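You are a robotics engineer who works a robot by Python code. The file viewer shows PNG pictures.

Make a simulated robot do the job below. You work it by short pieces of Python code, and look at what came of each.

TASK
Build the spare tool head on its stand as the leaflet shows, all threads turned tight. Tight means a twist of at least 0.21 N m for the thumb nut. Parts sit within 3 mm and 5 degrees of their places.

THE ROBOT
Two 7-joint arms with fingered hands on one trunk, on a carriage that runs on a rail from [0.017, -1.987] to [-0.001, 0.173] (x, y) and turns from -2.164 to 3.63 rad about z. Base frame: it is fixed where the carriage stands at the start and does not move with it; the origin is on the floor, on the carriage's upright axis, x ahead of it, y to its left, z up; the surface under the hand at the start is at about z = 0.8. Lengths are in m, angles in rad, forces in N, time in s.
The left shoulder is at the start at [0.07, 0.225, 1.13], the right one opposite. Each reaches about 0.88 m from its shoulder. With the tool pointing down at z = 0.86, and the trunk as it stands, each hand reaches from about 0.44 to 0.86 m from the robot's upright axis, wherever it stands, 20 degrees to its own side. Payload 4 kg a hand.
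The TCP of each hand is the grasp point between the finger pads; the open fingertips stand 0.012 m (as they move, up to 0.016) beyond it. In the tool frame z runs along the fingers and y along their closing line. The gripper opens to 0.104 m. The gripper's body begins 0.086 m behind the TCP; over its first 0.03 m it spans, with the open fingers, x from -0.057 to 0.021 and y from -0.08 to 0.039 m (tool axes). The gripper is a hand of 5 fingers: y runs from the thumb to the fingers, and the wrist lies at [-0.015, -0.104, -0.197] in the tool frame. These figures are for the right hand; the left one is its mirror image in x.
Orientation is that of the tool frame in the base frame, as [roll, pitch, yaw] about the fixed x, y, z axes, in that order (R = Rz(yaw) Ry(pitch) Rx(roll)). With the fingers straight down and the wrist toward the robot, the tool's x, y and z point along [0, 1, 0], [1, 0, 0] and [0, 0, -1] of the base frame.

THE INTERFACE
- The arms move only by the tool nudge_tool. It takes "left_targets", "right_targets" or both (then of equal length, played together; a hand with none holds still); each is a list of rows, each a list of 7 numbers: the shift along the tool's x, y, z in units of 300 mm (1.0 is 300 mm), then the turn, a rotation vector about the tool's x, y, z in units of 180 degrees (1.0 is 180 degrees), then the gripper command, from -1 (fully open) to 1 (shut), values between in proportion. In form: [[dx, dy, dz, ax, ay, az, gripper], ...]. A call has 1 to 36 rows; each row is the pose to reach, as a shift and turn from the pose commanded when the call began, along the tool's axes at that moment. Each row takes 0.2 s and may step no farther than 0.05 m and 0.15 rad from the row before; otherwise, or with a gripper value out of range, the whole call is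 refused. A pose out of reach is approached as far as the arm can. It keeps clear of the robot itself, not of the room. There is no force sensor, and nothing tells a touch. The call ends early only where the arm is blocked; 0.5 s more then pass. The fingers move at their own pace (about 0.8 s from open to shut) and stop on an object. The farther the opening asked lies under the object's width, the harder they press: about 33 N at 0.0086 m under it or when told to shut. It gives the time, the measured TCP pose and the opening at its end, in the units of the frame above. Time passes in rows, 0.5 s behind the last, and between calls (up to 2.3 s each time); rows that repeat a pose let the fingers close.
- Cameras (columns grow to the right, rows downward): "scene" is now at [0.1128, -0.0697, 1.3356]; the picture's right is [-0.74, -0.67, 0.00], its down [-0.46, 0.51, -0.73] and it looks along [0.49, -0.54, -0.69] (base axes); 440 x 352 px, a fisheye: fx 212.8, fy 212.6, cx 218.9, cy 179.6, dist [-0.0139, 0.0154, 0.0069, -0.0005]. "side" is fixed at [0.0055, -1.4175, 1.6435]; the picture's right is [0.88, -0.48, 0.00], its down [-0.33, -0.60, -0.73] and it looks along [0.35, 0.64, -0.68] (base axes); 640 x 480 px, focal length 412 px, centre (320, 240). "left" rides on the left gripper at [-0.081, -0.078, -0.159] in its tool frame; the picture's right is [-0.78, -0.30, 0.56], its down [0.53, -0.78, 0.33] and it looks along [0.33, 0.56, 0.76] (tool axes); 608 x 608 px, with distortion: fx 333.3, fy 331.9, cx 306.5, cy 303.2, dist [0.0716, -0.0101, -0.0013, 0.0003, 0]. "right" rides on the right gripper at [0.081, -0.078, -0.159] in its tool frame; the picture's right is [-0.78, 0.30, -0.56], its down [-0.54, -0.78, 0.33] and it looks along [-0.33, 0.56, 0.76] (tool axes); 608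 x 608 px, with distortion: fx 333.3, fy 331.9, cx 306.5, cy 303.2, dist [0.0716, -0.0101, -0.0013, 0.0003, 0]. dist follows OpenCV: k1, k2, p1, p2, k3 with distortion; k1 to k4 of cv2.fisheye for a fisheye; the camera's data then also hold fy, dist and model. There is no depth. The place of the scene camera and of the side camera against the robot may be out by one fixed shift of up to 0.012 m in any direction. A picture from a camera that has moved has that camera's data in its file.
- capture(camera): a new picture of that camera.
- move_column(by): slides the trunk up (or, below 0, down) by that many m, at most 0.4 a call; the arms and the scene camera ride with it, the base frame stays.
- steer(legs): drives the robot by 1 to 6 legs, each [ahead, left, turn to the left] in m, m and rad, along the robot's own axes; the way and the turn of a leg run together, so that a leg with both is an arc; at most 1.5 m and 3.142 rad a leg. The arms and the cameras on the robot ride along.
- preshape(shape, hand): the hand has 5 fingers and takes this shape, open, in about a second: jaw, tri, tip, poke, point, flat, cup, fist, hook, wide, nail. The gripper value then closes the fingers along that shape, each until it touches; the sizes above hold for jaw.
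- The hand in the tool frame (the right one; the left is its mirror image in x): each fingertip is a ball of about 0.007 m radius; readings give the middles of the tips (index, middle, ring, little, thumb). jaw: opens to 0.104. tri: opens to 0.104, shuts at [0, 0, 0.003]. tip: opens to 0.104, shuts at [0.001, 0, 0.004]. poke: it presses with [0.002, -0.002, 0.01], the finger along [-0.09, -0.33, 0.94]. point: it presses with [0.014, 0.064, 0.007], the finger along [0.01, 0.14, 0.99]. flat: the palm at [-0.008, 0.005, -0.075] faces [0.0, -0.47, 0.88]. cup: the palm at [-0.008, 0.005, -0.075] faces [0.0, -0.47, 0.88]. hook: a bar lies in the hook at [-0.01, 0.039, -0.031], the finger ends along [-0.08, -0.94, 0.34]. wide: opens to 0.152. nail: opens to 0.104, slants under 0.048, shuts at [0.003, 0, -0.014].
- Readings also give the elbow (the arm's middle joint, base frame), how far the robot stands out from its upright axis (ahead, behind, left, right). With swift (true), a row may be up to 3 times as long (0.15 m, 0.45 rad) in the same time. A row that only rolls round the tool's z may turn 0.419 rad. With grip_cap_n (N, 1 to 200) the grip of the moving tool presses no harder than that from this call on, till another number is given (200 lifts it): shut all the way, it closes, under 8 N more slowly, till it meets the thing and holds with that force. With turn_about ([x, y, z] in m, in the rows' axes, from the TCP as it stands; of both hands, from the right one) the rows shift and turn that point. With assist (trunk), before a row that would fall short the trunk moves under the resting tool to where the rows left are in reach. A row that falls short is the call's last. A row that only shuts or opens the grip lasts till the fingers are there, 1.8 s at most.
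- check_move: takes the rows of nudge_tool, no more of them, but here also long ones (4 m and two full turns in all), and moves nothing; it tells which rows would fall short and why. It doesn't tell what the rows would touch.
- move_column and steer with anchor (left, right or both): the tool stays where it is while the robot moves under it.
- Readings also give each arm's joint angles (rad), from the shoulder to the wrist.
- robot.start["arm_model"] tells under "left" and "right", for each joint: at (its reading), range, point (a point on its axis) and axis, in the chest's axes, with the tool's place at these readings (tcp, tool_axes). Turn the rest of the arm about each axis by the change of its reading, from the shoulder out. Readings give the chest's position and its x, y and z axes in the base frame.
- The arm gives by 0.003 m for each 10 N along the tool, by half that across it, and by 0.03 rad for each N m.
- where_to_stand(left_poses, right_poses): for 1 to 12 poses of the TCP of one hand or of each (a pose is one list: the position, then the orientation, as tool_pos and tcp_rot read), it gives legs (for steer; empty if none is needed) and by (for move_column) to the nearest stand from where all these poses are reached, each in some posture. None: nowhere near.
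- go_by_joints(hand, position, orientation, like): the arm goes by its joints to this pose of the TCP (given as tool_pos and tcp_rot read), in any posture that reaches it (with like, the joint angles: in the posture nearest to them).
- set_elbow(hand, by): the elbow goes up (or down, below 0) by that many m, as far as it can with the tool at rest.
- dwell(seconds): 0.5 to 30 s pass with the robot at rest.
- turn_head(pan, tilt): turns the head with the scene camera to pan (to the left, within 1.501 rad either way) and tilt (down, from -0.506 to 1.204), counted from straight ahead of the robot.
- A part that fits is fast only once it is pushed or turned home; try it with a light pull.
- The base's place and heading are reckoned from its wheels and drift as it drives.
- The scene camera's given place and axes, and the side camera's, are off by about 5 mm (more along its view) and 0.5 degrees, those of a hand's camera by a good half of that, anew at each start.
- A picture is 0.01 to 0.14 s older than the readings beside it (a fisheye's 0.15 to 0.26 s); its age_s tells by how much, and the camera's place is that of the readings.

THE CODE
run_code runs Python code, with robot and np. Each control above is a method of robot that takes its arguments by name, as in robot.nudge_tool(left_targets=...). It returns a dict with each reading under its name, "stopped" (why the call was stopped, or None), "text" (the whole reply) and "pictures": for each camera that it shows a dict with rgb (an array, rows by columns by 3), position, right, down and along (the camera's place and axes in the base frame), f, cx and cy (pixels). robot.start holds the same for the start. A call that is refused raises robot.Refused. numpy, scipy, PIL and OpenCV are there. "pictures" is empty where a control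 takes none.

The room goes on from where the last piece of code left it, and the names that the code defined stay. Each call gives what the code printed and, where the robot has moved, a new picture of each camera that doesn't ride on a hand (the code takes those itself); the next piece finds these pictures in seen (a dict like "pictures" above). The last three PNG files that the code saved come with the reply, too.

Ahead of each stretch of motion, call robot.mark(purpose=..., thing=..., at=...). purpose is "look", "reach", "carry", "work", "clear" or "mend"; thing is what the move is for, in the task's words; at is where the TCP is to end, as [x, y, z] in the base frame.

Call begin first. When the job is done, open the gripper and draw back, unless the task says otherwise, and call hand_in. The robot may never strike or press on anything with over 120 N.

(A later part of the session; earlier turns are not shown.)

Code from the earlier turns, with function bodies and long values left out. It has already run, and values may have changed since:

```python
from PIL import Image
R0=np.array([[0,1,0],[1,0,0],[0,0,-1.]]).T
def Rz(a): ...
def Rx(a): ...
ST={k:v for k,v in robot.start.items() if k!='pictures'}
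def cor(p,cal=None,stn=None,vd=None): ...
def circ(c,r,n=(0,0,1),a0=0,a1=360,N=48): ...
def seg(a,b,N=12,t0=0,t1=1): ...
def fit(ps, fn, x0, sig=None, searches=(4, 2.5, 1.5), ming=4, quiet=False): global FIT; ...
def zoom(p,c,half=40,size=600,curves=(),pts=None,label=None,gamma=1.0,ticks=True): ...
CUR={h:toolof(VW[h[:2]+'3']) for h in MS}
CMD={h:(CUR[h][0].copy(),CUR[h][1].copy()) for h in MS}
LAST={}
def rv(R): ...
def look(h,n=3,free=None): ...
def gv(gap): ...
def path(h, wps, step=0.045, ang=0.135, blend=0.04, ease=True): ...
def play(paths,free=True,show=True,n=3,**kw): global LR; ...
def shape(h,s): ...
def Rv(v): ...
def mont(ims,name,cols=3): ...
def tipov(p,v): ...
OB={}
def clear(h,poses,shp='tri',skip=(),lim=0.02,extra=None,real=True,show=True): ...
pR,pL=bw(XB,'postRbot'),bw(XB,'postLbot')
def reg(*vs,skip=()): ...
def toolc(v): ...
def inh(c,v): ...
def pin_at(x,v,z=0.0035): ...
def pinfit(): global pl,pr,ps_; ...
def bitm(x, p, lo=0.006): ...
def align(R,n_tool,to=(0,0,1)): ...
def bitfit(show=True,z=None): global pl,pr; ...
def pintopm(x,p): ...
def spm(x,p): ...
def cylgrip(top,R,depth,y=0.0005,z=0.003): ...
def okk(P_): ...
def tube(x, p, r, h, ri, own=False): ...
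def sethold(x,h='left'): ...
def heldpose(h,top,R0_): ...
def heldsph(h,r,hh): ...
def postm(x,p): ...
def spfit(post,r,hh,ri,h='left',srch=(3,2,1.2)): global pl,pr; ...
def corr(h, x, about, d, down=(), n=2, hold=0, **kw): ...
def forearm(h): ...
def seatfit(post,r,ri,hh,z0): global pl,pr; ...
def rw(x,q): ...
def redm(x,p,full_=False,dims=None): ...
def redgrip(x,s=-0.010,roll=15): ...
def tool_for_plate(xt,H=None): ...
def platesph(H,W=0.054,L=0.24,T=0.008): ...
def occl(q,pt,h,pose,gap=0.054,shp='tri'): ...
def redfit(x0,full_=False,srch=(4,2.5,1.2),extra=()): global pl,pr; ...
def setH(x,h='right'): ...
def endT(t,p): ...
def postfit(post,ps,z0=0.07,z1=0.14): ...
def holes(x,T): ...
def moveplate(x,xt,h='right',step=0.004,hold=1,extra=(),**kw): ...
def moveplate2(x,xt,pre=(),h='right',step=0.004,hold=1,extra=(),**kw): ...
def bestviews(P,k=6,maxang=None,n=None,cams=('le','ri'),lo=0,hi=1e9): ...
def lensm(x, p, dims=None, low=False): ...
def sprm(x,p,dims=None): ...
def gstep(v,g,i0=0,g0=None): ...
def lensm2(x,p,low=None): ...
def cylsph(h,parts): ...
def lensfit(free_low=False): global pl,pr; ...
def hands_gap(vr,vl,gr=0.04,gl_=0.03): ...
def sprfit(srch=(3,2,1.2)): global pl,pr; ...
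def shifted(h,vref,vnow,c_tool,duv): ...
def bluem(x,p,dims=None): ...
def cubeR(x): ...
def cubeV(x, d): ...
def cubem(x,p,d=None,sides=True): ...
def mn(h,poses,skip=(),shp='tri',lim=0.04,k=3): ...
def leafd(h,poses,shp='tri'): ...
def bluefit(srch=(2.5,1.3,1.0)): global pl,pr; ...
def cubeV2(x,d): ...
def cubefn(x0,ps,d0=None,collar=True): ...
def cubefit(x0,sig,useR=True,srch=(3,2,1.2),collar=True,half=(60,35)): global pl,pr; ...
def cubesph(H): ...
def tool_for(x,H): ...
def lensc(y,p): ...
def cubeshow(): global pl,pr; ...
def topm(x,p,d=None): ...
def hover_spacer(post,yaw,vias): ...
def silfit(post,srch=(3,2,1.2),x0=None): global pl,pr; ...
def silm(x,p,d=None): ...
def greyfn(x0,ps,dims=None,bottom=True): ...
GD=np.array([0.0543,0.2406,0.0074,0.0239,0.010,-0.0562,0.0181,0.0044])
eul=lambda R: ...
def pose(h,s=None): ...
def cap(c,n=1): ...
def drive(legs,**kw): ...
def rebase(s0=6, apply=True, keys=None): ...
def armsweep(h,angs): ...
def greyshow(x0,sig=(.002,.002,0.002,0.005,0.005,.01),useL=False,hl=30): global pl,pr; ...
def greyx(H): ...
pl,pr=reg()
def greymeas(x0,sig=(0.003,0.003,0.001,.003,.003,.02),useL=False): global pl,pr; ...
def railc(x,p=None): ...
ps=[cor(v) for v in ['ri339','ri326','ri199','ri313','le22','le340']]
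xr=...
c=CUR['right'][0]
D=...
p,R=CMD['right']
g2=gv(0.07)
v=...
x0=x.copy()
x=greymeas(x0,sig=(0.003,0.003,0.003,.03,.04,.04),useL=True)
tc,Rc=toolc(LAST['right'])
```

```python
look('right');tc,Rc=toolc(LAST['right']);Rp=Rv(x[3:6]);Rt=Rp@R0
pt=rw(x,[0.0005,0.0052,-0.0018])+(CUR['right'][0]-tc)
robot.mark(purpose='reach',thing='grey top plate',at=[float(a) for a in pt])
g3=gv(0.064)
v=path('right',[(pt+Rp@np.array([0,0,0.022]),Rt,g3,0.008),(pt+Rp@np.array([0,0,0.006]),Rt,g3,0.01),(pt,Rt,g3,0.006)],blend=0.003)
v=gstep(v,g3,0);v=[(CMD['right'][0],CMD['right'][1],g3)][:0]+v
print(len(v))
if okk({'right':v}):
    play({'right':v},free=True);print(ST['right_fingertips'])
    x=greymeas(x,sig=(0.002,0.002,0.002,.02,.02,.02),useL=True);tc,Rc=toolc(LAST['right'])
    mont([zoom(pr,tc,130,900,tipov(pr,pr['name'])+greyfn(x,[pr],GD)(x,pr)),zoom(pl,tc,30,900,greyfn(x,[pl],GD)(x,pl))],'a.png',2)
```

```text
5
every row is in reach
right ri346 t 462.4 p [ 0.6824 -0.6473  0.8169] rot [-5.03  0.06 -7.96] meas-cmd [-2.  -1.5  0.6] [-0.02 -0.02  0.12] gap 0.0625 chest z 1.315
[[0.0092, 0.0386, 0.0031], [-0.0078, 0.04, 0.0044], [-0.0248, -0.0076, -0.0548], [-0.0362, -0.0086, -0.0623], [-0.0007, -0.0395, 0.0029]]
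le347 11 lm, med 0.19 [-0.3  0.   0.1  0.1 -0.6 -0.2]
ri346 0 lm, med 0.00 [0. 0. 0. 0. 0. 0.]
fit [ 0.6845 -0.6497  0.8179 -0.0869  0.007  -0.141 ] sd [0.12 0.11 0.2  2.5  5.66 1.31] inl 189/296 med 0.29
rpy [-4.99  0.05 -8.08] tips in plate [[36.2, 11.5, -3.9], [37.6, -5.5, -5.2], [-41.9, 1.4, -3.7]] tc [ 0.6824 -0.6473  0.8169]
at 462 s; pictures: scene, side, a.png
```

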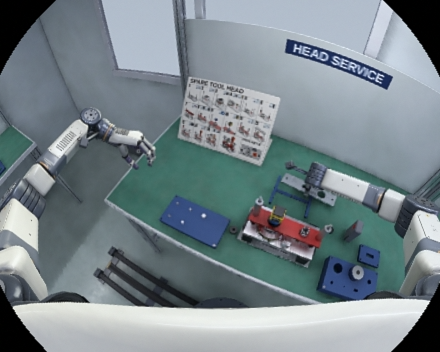

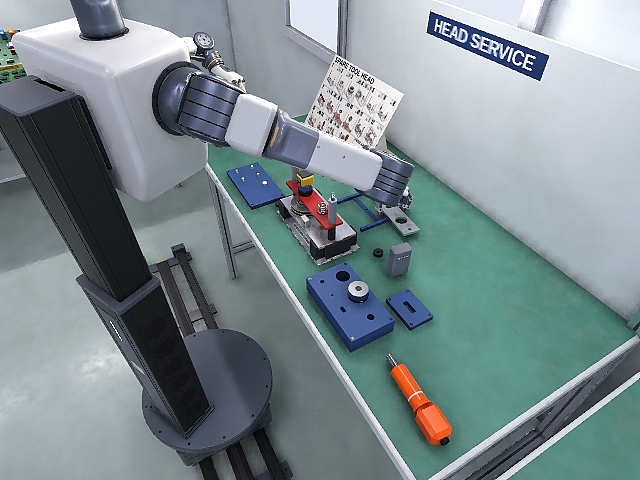

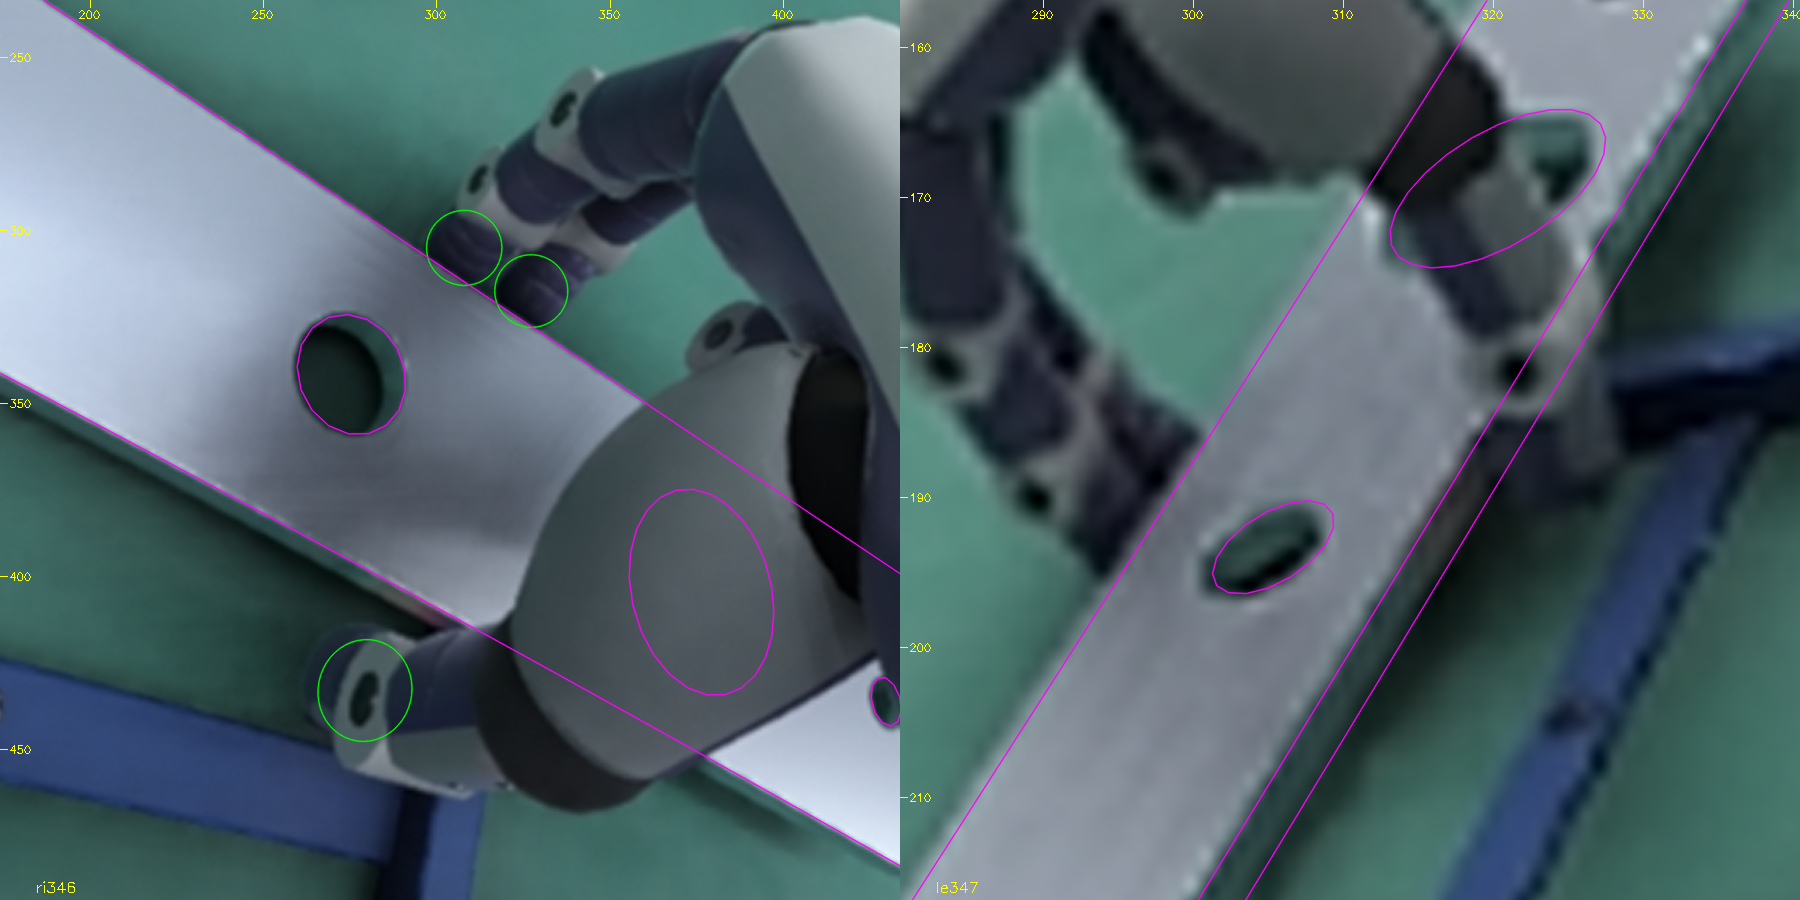

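```python
p,R=CMD['right'];Rp=Rv(x[3:6]);d=Rp@np.array([0.0022,0.0030,-0.0015])
v=[(p+d,R,g3),(p+d,R,g3),(p+d,R,1.0),(p+d,R,1.0)]
play({'right':v},free=False,grip_cap_n=20);print(ST['right_fingertips'])
x=greymeas(x,sig=(0.002,0.002,0.002,.02,.03,.02),useL=True);tc,Rc=toolc(LAST['right'])
mont([zoom(pr,tc,130,900,tipov(pr,pr['name'])+greyfn(x,[pr],GD)(x,pr)),zoom(pl,tc,30,900,greyfn(x,[pl],GD)(x,pl))],'a.png',2)
```

```text
right ri348 t 464.8 p [ 0.6864 -0.6445  0.8171] rot [-5.07  0.02 -8.01] meas-cmd [-0.6 -1.3  2.5] [-0.05 -0.06  0.07] gap 0.0457 chest z 1.315
[[0.0086, 0.0314, 0.0044], [-0.0073, 0.0312, 0.0038], [-0.025, -0.0069, -0.061], [-0.036, -0.0082, -0.0682], [0.0002, -0.032, 0.0031]]
le349 10 lm, med 0.21 [-0.3 -0.   0.1  0.1 -0.7 -0.3]
ri348 1 lm, med 1.75 [0. 0. 0. 0. 0. 0.]
fit [ 0.6857 -0.6488  0.8179 -0.0893 -0.0088 -0.1369] sd [0.12 0.1  0.19 2.34 5.36 1.34] inl 201/296 med 0.13
rpy [-5.06 -0.85 -7.81] tips in plate [[31.5, 12.9, -5.3], [31.2, -3.0, -4.7], [-31.9, 4.7, -3.0]] tc [ 0.6864 -0.6445  0.8171]
at 465 s; pictures: scene, side, a.png
```

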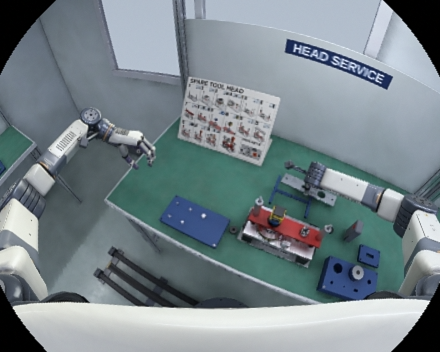

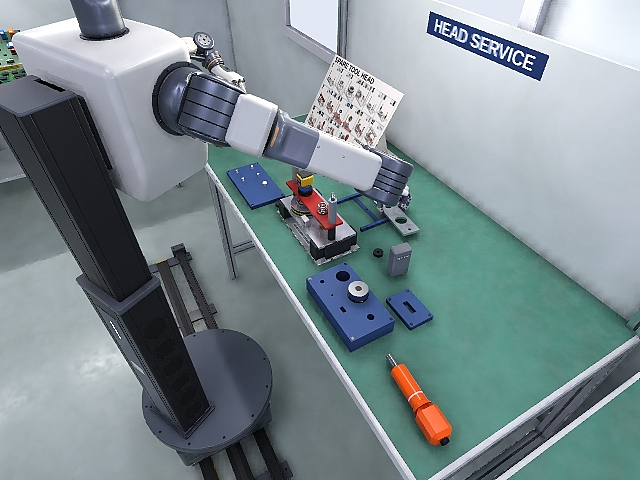

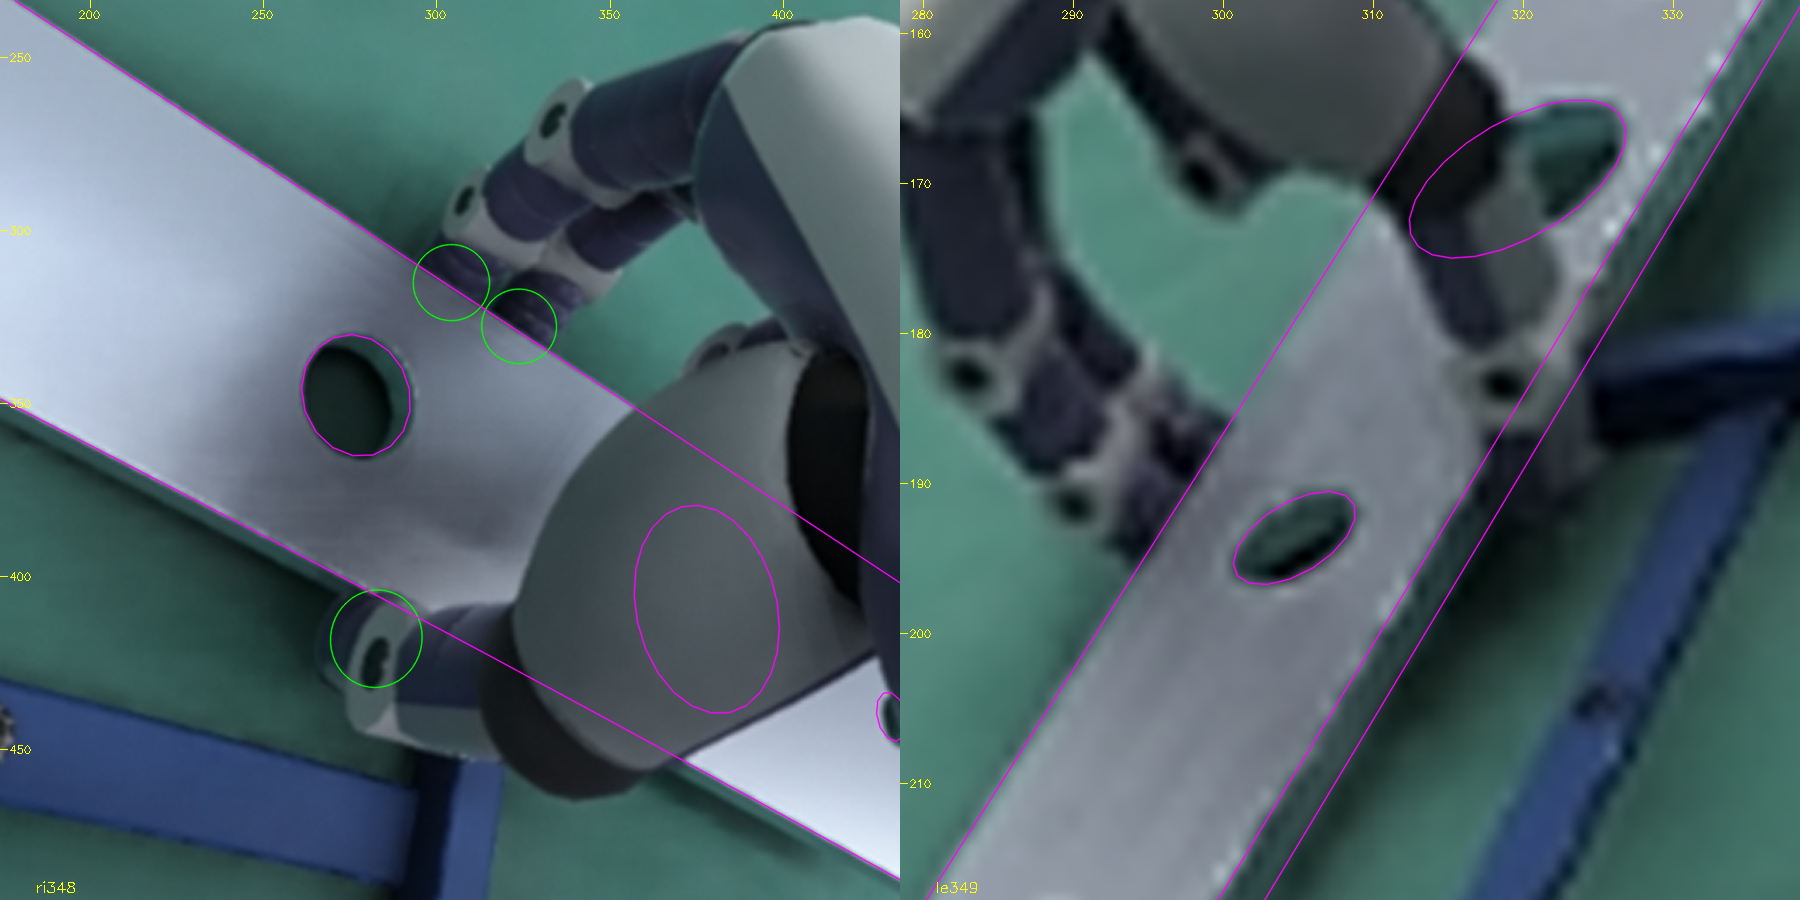

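```python
tc,Rc=toolc(LAST['right']);HG=(Rc.T@(x[:3]-tc),Rc.T@Rv(x[3:6]))
robot.mark(purpose='carry',thing='grey top plate',at=[0.686,-0.6445,0.845])
p,R=CMD['right'];R1=Rz(-8)@Rx(5.0)@Rz(8)@R
v=[(p+[0,0,0.003],R,1.0),(p+[0,0,0.010],Rz(-8)@Rx(1.5)@Rz(8)@R,1.0),(p+[0,0,0.019],Rz(-8)@Rx(3.5)@Rz(8)@R,1.0),(p+[0,0,0.027],R1,1.0)]
play({'right':v},free=True);print(ST['right_fingertips'])
x=greymeas(greyx(HG),sig=(0.003,0.003,0.003,.05,.05,.02),useL=True);tc,Rc=toolc(LAST['right'])
H0=HG;HG=(Rc.T@(x[:3]-tc),Rc.T@Rv(x[3:6]));print((HG[0]-H0[0])*1000,np.round(rv(H0[1].T@HG[1]),2))
mont([zoom(pr,tc,200,900,tipov(pr,pr['name'])+greyfn(x,[pr],GD)(x,pr)),zoom(pl,tc,50,900,greyfn(x,[pl],GD)(x,pl))],'a.png',2)
```

```text
right ri350 t 466.0 p [ 0.6864 -0.6435  0.8442] rot [-0.21 -0.06 -7.97] meas-cmd [-0.6 -0.2  2.6] [-0.21 -0.13  0.1 ] gap 0.0452 chest z 1.315
[[0.0086, 0.0314, 0.0044], [-0.0073, 0.0312, 0.0038], [-0.0251, -0.0048, -0.0646], [-0.0368, -0.0058, -0.0701], [0.0002, -0.032, 0.0031]]
le351 13 lm, med 0.44 [-0.4 -0.  -0.1  0.1 -0.6 -0.5]
ri350 1 lm, med 0.12 [0. 0. 0. 0. 0. 0.]
fit [ 0.6851 -0.6482  0.8455  0.0021 -0.0114 -0.1354] sd [0.1  0.09 0.15 2.01 5.32 1.25] inl 204/296 med 0.15
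rpy [ 0.16 -0.64 -7.76] tips in plate [[32.0, 13.3, -6.1], [31.7, -2.6, -5.4], [-31.4, 5.2, -4.1]] tc [ 0.6864 -0.6435  0.8442]
[-0.4677 -0.4949 -0.8723] [0.37 0.31 0.08]
at 466 s; pictures: scene, side, a.png
```

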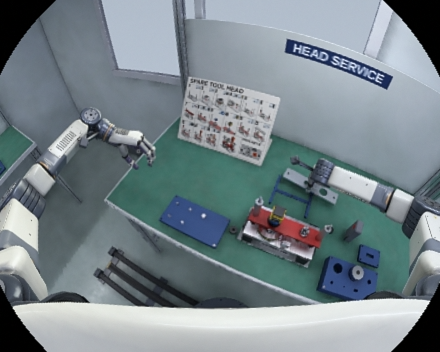

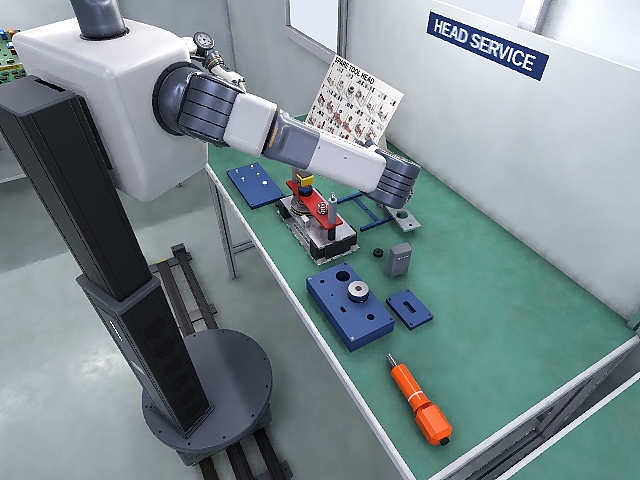

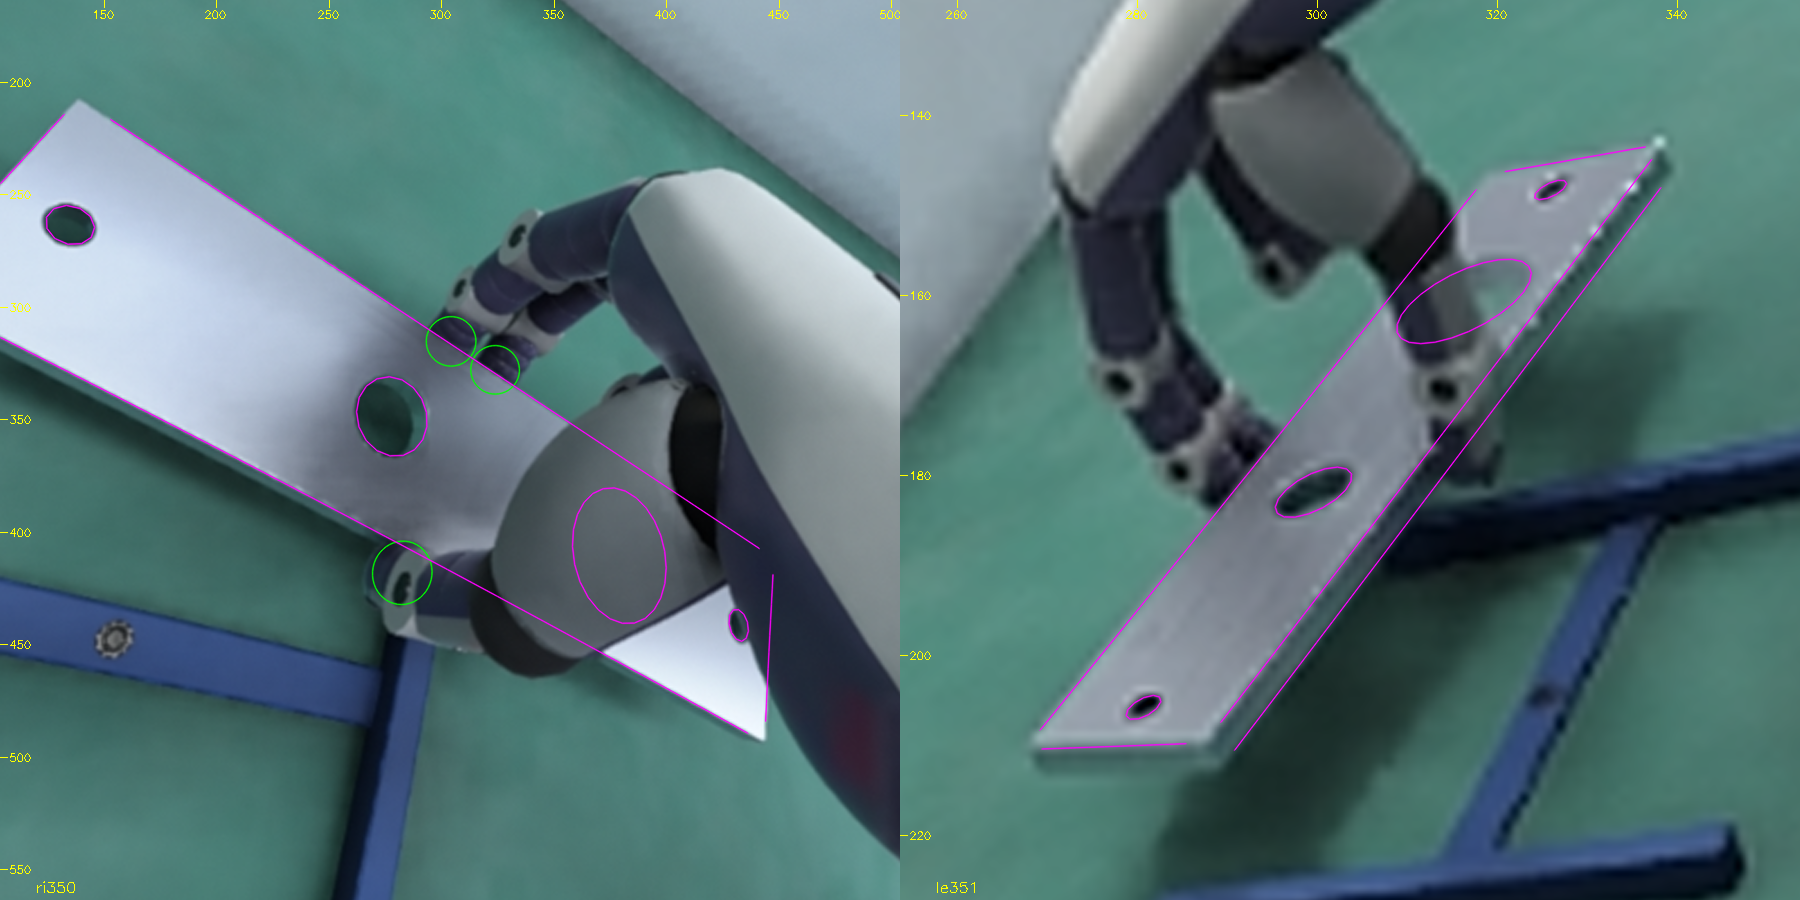

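```python
OB.pop('grey',None)
pa,Ra=tool_for_plate(np.r_[0.565,-0.605,1.045,0,0,np.radians(0.45)],HG)
c,Rc=CUR['right']
v=path('right',[(c+[-0.01,0.003,0.06],Rc,None),(np.array([0.62,-0.62,1.01]),Ra,None),(pa,Ra,None)],step=0.035,blend=0.05)
clear('right',v,extra=platesph(HG),lim=0.06,real=False)
robot.mark(purpose='carry',thing='grey top plate',at=[float(a) for a in pa])
if okk({'right':v}):
    play({'right':v},free=True);print(ST['right_fingertips']);forearm('right');forearm('left')
    x=greymeas(greyx(HG),sig=(0.003,0.003,0.003,.05,.05,.02),useL=True);tc,Rc=toolc(LAST['right'])
    H0=HG;HG=(Rc.T@(x[:3]-tc),Rc.T@Rv(x[3:6]));print((HG[0]-H0[0])*1000,np.round(rv(H0[1].T@HG[1]),2))
    mont([zoom(pr,tc,300,900,greyfn(x,[pr],GD)(x,pr)),zoom(pl,tc,110,900,greyfn(x,[pl],GD)(x,pl))],'a.png',2)
```

```text
right clear: {'railR': (np.float64(38.9), 'middle', 0), 'railL': (np.float64(43.2), 'held', 0), 'table': (np.float64(48.9), 'index', 0)}
every row is in reach
right ri352 t 468.2 p [ 0.567  -0.6004  1.0432] rot [0.01 0.34 0.01] meas-cmd [ 0.8 -0.5  2.2] [ 0.18 -0.36 -0.13] gap 0.045 chest z 1.314
[[0.0086, 0.0314, 0.0044], [-0.008, 0.0299, 0.0037], [-0.0251, -0.0048, -0.0646], [-0.0368, -0.0058, -0.0701], [0.0001, -0.0328, 0.0026]]
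right forearm {} wrist [ 0.4642 -0.6154  1.2408] elbow [ 0.4527 -0.934   1.2434]
left forearm {} wrist [0.3569 0.0429 1.157 ] elbow [ 0.0505 -0.0546  1.1906]
le353 11 lm, med 0.36 [-0.4  0.1  0.1  0.2 -0.6 -0.3]
ri352 4 lm, med 0.15 [-0.2 -0.1 -0.   0.1 -0.2  0.1]
fit [ 0.5664 -0.6044  1.0443  0.0109 -0.0071 -0.0164] sd [0.1  0.1  0.11 1.27 4.82 1.19] inl 195/296 med 0.20
rpy [ 0.63 -0.4  -0.94] tips in plate [[31.7, 13.1, -6.0], [30.5, -3.5, -5.1], [-32.3, 3.5, -3.3]] tc [ 0.567  -0.6001  1.0431]
[ 0.6176 -0.0065  0.1244] [ 0.22 -0.18 -1.16]
at 468 s; pictures: scene, side, a.png
```

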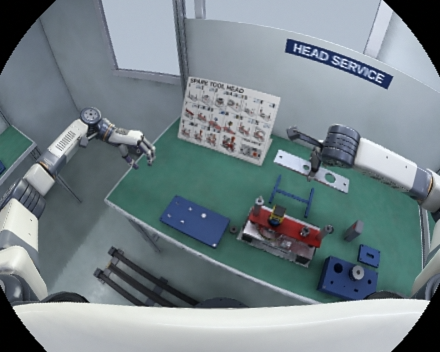

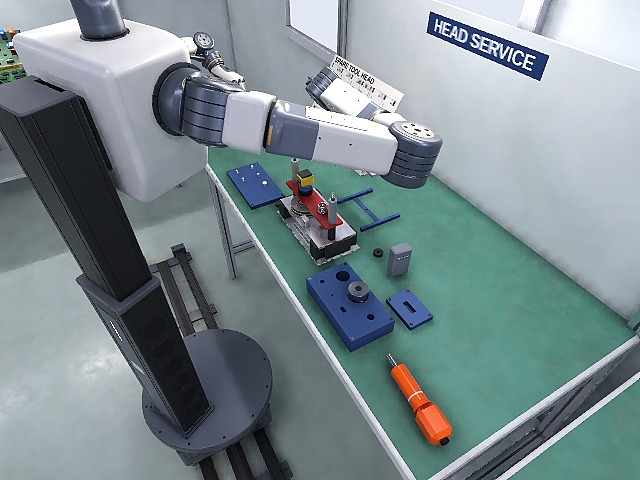

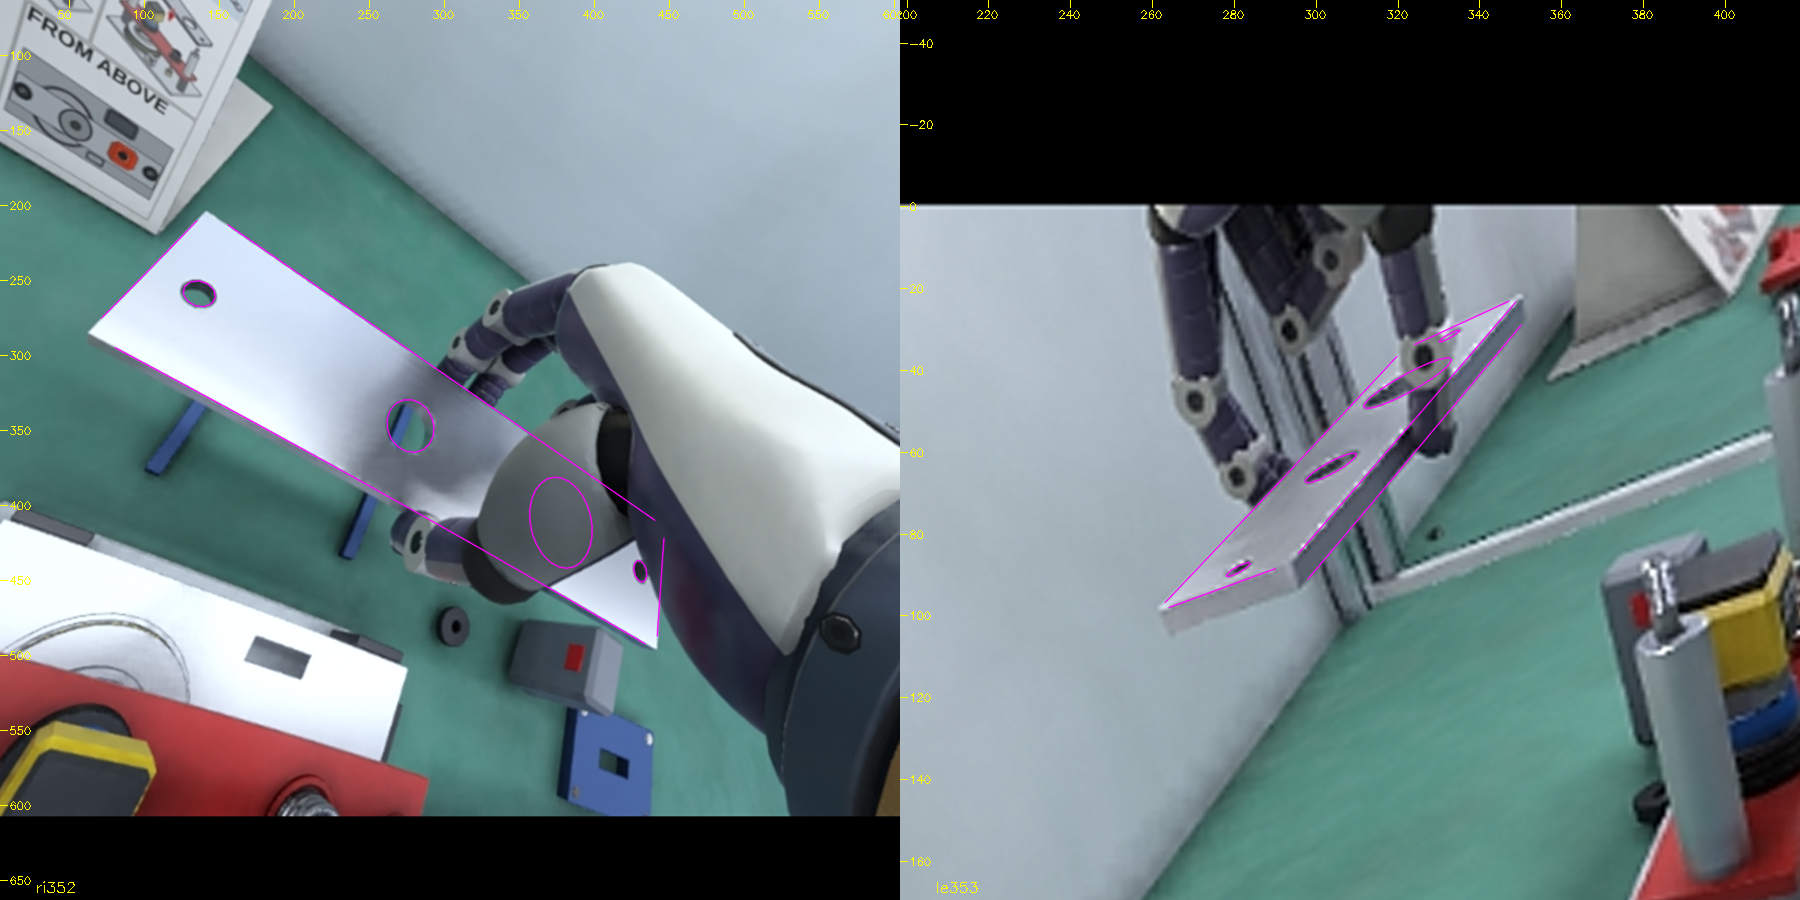

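```python
print(ST['robot x, y, heading'])
hd=ST['robot x, y, heading'][2]
drive([[0,0,-float(hd)*0.985]],anchor='right')
print(ST['right_fingertips']);forearm('right');forearm('left')
d=rebase(apply=False)
pl,pr=reg()
Image.fromarray(np.hstack([pl['rgb'],pr['rgb']])).resize((1824,912),Image.LANCZOS).save('a.png')
```

```text
[0.0054, -0.5883, 0.459]
 [0.0035, -0.5899, -0.007] [0.0047, -0.591, 1.3156]
left le354 t 472.5 p [ 0.5586 -0.3384  1.003 ] rot [-15.58 -14.37 -81.36] meas-cmd [0.2 3.1 3.6] [ 0.29 -0.13 -0.16] gap 0.0382 chest z 1.3156
right ri355 t 472.5 p [ 0.5661 -0.6074  1.0437] rot [ 0.13  0.55 -0.62] meas-cmd [ 0.8 -0.5  2.2] [ 0.18 -0.36 -0.13] gap 0.044 chest z 1.3156
[[0.0086, 0.0314, 0.0044], [-0.0078, 0.0313, 0.0035], [-0.0251, -0.0048, -0.0646], [-0.0368, -0.0058, -0.0701], [-0.0002, -0.0332, 0.003]]
right forearm {} wrist [ 0.4638 -0.6217  1.2416] elbow [ 0.382  -0.9296  1.2166]
left forearm {} wrist [ 0.6032 -0.1831  1.1571] elbow [ 0.2906 -0.1309  1.191 ]
le354 ['Hscrew', 'rackFL', 'rackFR', 'rackBR', 'holdFR', 'pegBR', 'nutL', 'nutR', 'baseBL', 'baseBR', 'baseFL']
ri355 ['holdBR', 'holdFL', 'nutR', 'baseBR']
shift mm [0.7355 0.3649] deg -0.0702229518836379 med before 0.29 after 0.21
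le354 11 lm, med 0.32 [-0.5  0.   0.5 -0.3 -0.3  0.4]
ri355 4 lm, med 0.14 [ 0.1  0.   0.1  0.2 -0.1 -0.1]
at 473 s; pictures: scene, side, a.png
```

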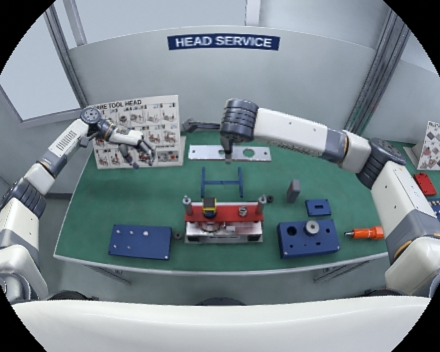

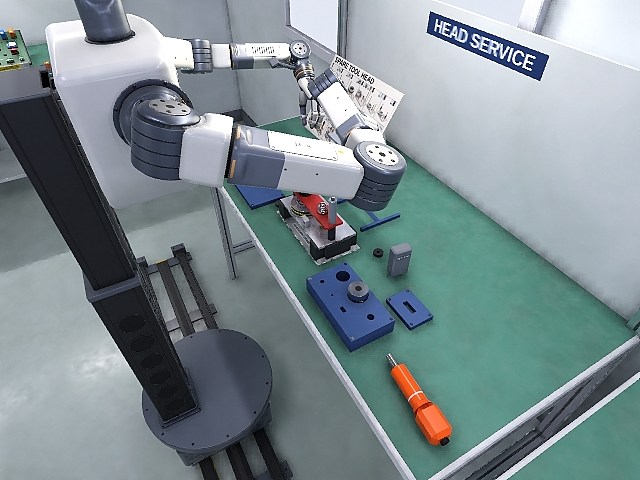

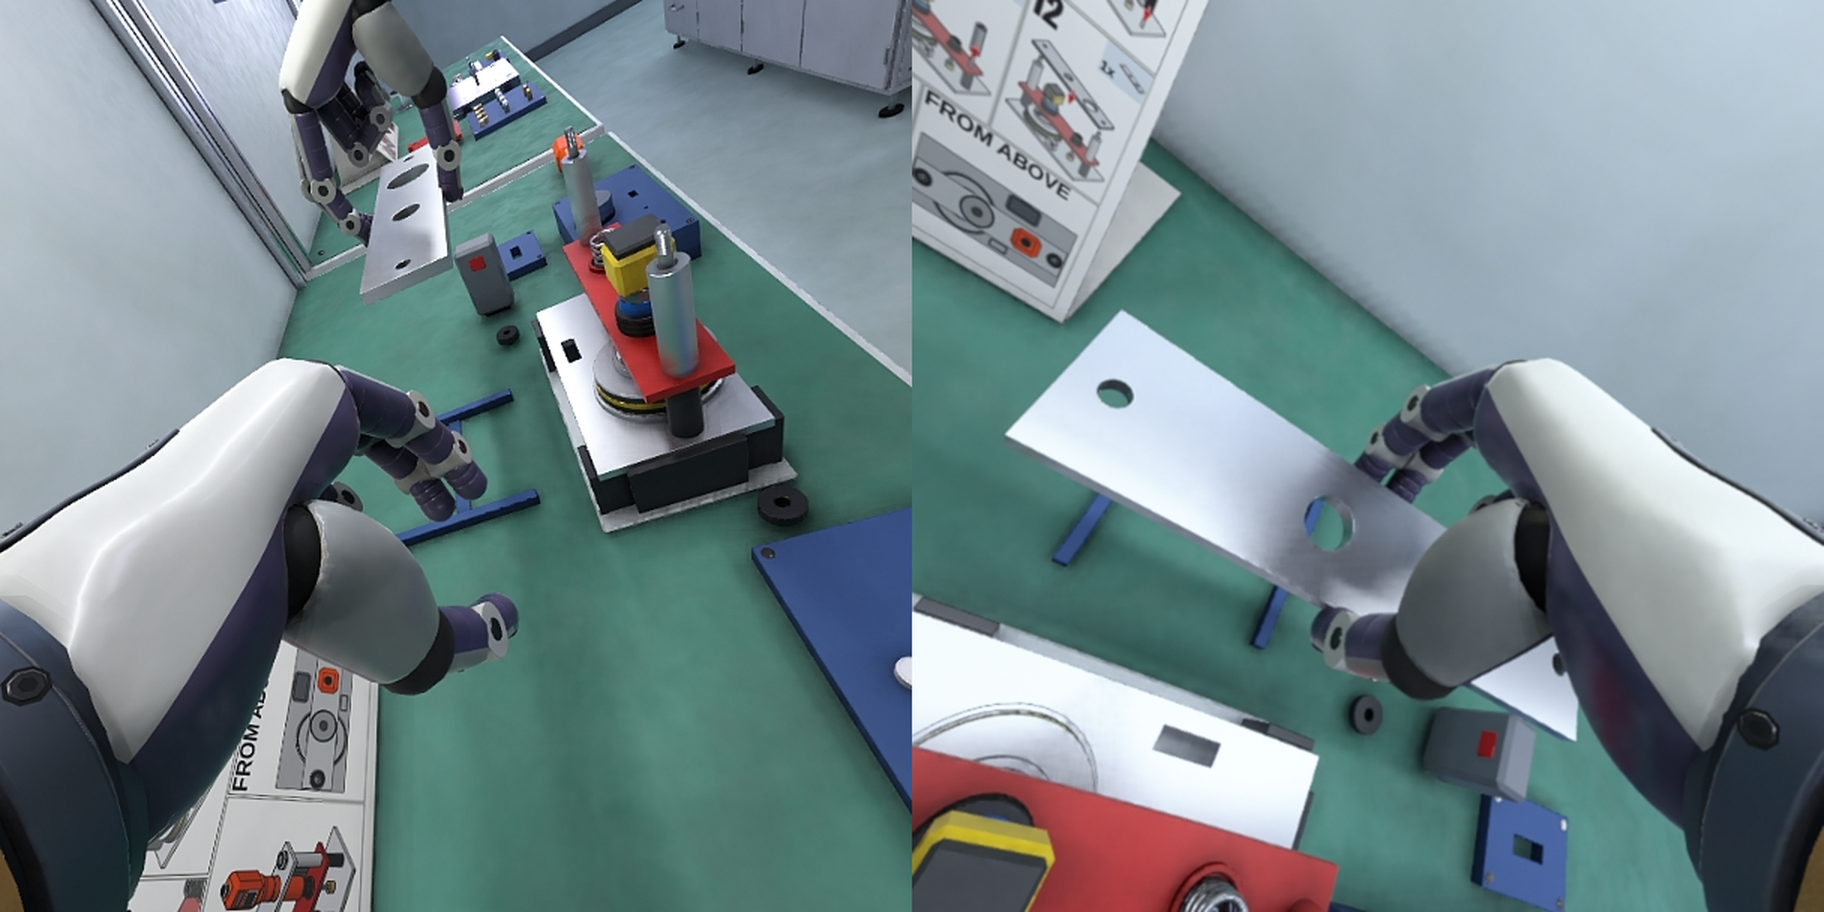

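```python
x=greymeas(greyx(HG),sig=(0.003,0.003,0.003,.03,.03,.03),useL=True);tc,Rc=toolc(LAST['right'])
HG=(Rc.T@(x[:3]-tc),Rc.T@Rv(x[3:6]))
PC=(pL+pR)/2;print(PC,pL,pR)
XT=np.r_[PC[0]+0.0003,PC[1],1.0123+0.008+0.0074,0,0,np.radians(0.45)]
pa,Ra=tool_for_plate(XT,HG);pa=pa+(CUR['right'][0]-tc)
v=path('right',[(pa+[0.02,0,0.010],Ra,None),(pa,Ra,None,0.012)],step=0.03,blend=0.015)
clear('right',v,extra=platesph(HG),lim=0.03,real=False)
robot.mark(purpose='carry',thing='grey top plate',at=[float(pa[0]),float(pa[1]),float(pa[2]-0.029)])
if okk({'right':v}):
    play({'right':v},free=True);print(ST['right_fingertips']);forearm('right')
    x=greymeas(greyx(HG),sig=(0.003,0.003,0.003,.03,.03,.03),useL=True);tc,Rc=toolc(LAST['right'])
    H0=HG;HG=(Rc.T@(x[:3]-tc),Rc.T@Rv(x[3:6]));print((HG[0]-H0[0])*1000,np.round(rv(H0[1].T@HG[1]),2));holes(x,0.0074)
    mont([zoom(pr,tc,300,900,greyfn(x,[pr],GD)(x,pr)),zoom(pl,x[:3]+[0,0.03,-0.01],110,900,greyfn(x,[pl],GD)(x,pl))],'a.png',2)
```

```text
le356 13 lm, med 0.34 [-0.7 -0.2  0.4 -0.5 -0.2  0.4]
ri355 4 lm, med 0.14 [ 0.1  0.   0.1  0.2 -0.1 -0.1]
fit [ 0.5655 -0.6121  1.0448  0.0136  0.0075 -0.0137] sd [0.08 0.1  0.1  1.01 4.75 1.06] inl 200/296 med 0.21
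rpy [ 0.78  0.44 -0.78] tips in plate [[32.0, 13.4, -5.8], [31.9, -3.0, -4.7], [-32.6, 4.4, -4.1]] tc [ 0.5662 -0.6074  1.0436]
[ 0.4339 -0.5965  0.8578] [ 0.4331 -0.4903  0.8578] [ 0.4348 -0.7027  0.8578]
right clear: {'postL': (np.float64(6.1), 'held', 6), 'postR': (np.float64(6.8), 'held', 6), 'silL': (np.float64(27.6), 'held', 6), 'silR': (np.float64(28.3), 'held', 6)}
every row is in reach
right ri357 t 474.3 p [ 0.4361 -0.5917  1.0238] rot [-0.87  0.18  0.62] meas-cmd [ 2.1 -0.4 -0.5] [-0.05 -0.3  -0.13] gap 0.044 chest z 1.3155
[[0.0086, 0.0314, 0.0044], [-0.0078, 0.0313, 0.0035], [-0.0251, -0.0048, -0.0646], [-0.0368, -0.0058, -0.0701], [-0.0002, -0.0332, 0.003]]
right forearm {} wrist [ 0.3329 -0.6048  1.2213] elbow [ 0.3712 -0.9178  1.1835]
le358 11 lm, med 0.45 [-0.5  0.   0.6 -0.2 -0.3  0.4]
ri357 6 lm, med 0.30 [-0.2 -0.  -1.1 -0.4 -0.3 -0.1]
fit [ 0.4344 -0.596   1.0264 -0.0015 -0.0153  0.0131] sd [0.08 0.08 0.08 0.88 4.68 0.93] inl 188/296 med 0.15
rpy [-0.09 -0.88  0.75] tips in plate [[33.1, 12.8, -7.7], [33.0, -3.6, -6.6], [-31.5, 4.2, -5.0]] tc [ 0.4354 -0.5911  1.0245]
[-0.201  -0.3955 -0.6792] [ 0.13 -0.97  0.31]
L [-0.    0.45  6.58] R [1.11 0.46 6.91]
at 474 s; pictures: scene, side, a.png
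```

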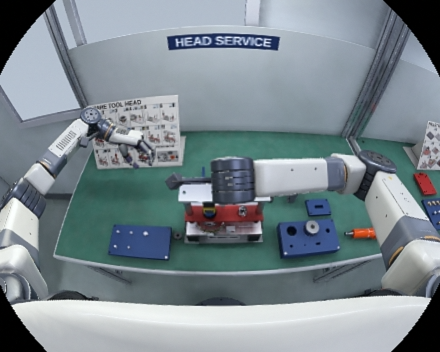

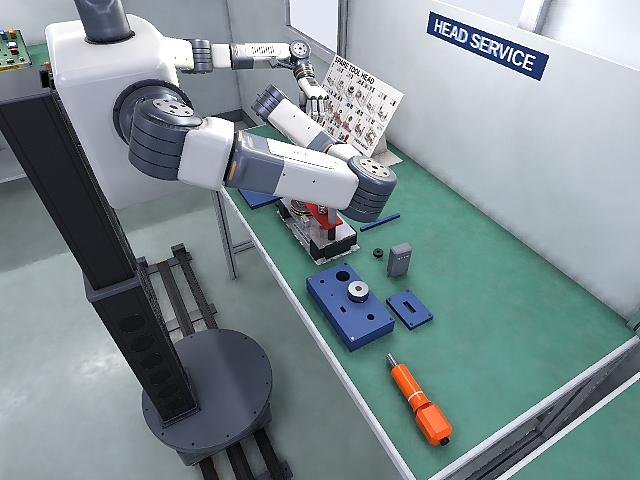

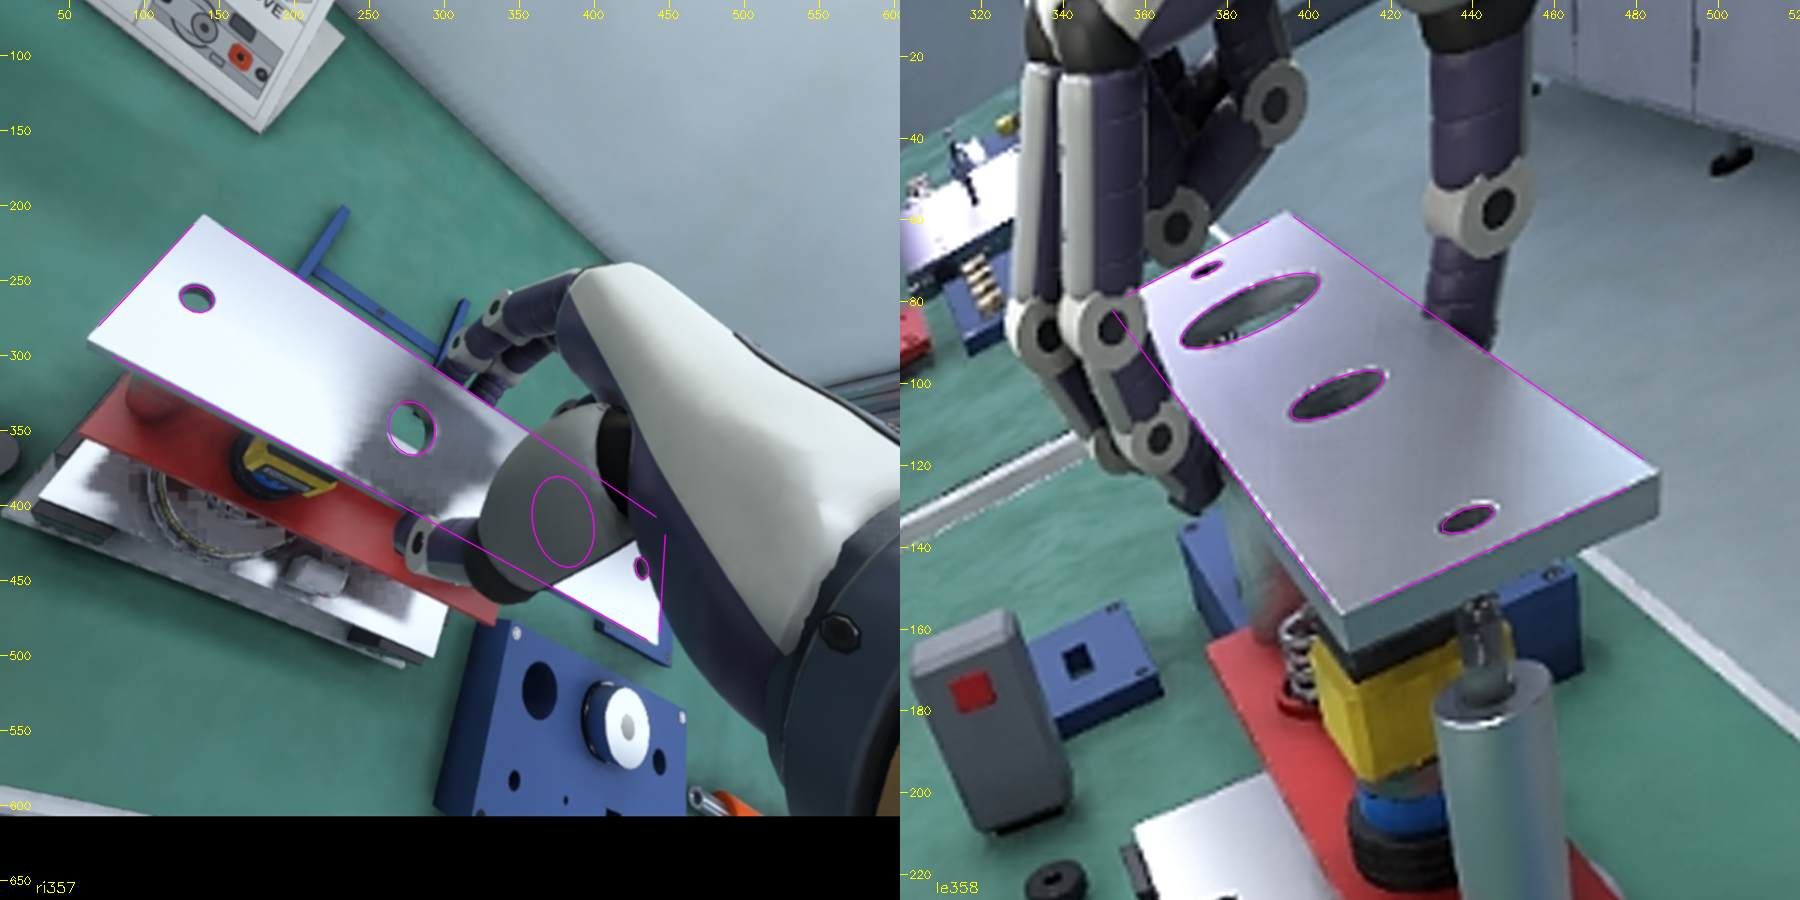

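```python
XT=np.r_[PC[0]+0.0003,PC[1],1.0123+0.0025+0.0074,np.radians(-0.3),np.radians(-0.3),np.radians(0.45)]
moveplate2(x,XT,step=0.0025)
x=greymeas(greyx(HG),sig=(0.002,0.002,0.002,.02,.02,.02),useL=True);tc,Rc=toolc(LAST['right'])
H0=HG;HG=(Rc.T@(x[:3]-tc),Rc.T@Rv(x[3:6]));print((HG[0]-H0[0])*1000,np.round(rv(H0[1].T@HG[1]),2));holes(x,0.0074)
posts=lambda:[(seg(q+[0,0,0.12],q+[0,0,0.1545],2),1) for q in(pL,pR)]+[(circ(q+[0,0,0.1545],0.0035),1) for q in(pL,pR)]
mont([zoom(pr,rw(x,[0,0.1062,0]),45,600,greyfn(x,[pr],GD)(x,pr)+posts()),zoom(pr,rw(x,[0,-0.1062,0]),30,600,greyfn(x,[pr],GD)(x,pr)+posts()),zoom(pl,rw(x,[0,0.1062,-0.01]),45,600,greyfn(x,[pl],GD)(x,pl)+posts())],'a.png',3)
```

```text
right ri359 t 475.0 p [ 0.4347 -0.5927  1.0209] rot [-0.73  0.74  0.54] meas-cmd [ 0.9 -1.   0.9] [ 0.3  -0.31  0.09] gap 0.044 chest z 1.3155
le360 9 lm, med 0.46 [-0.4  0.   0.5 -0.2 -0.3  0.3]
ri359 7 lm, med 0.28 [ 0.1 -0.2 -0.2  0.7 -0.  -0.7]
fit [ 0.4341 -0.5972  1.0225  0.0001 -0.0093  0.0118] sd [0.08 0.08 0.08 0.9  4.66 1.  ] inl 196/296 med 0.15
rpy [ 0.   -0.53  0.67] tips in plate [[32.0, 12.9, -6.8], [31.9, -3.5, -5.6], [-32.5, 4.3, -3.8]] tc [ 0.4349 -0.5925  1.0213]
[0.2105 0.1481 0.7209] [-0.03 -0.17 -0.05]
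L [-0.23 -0.71  2.81] R [ 0.59 -0.7   2.8 ]
at 475 s; pictures: scene, side, a.png
```

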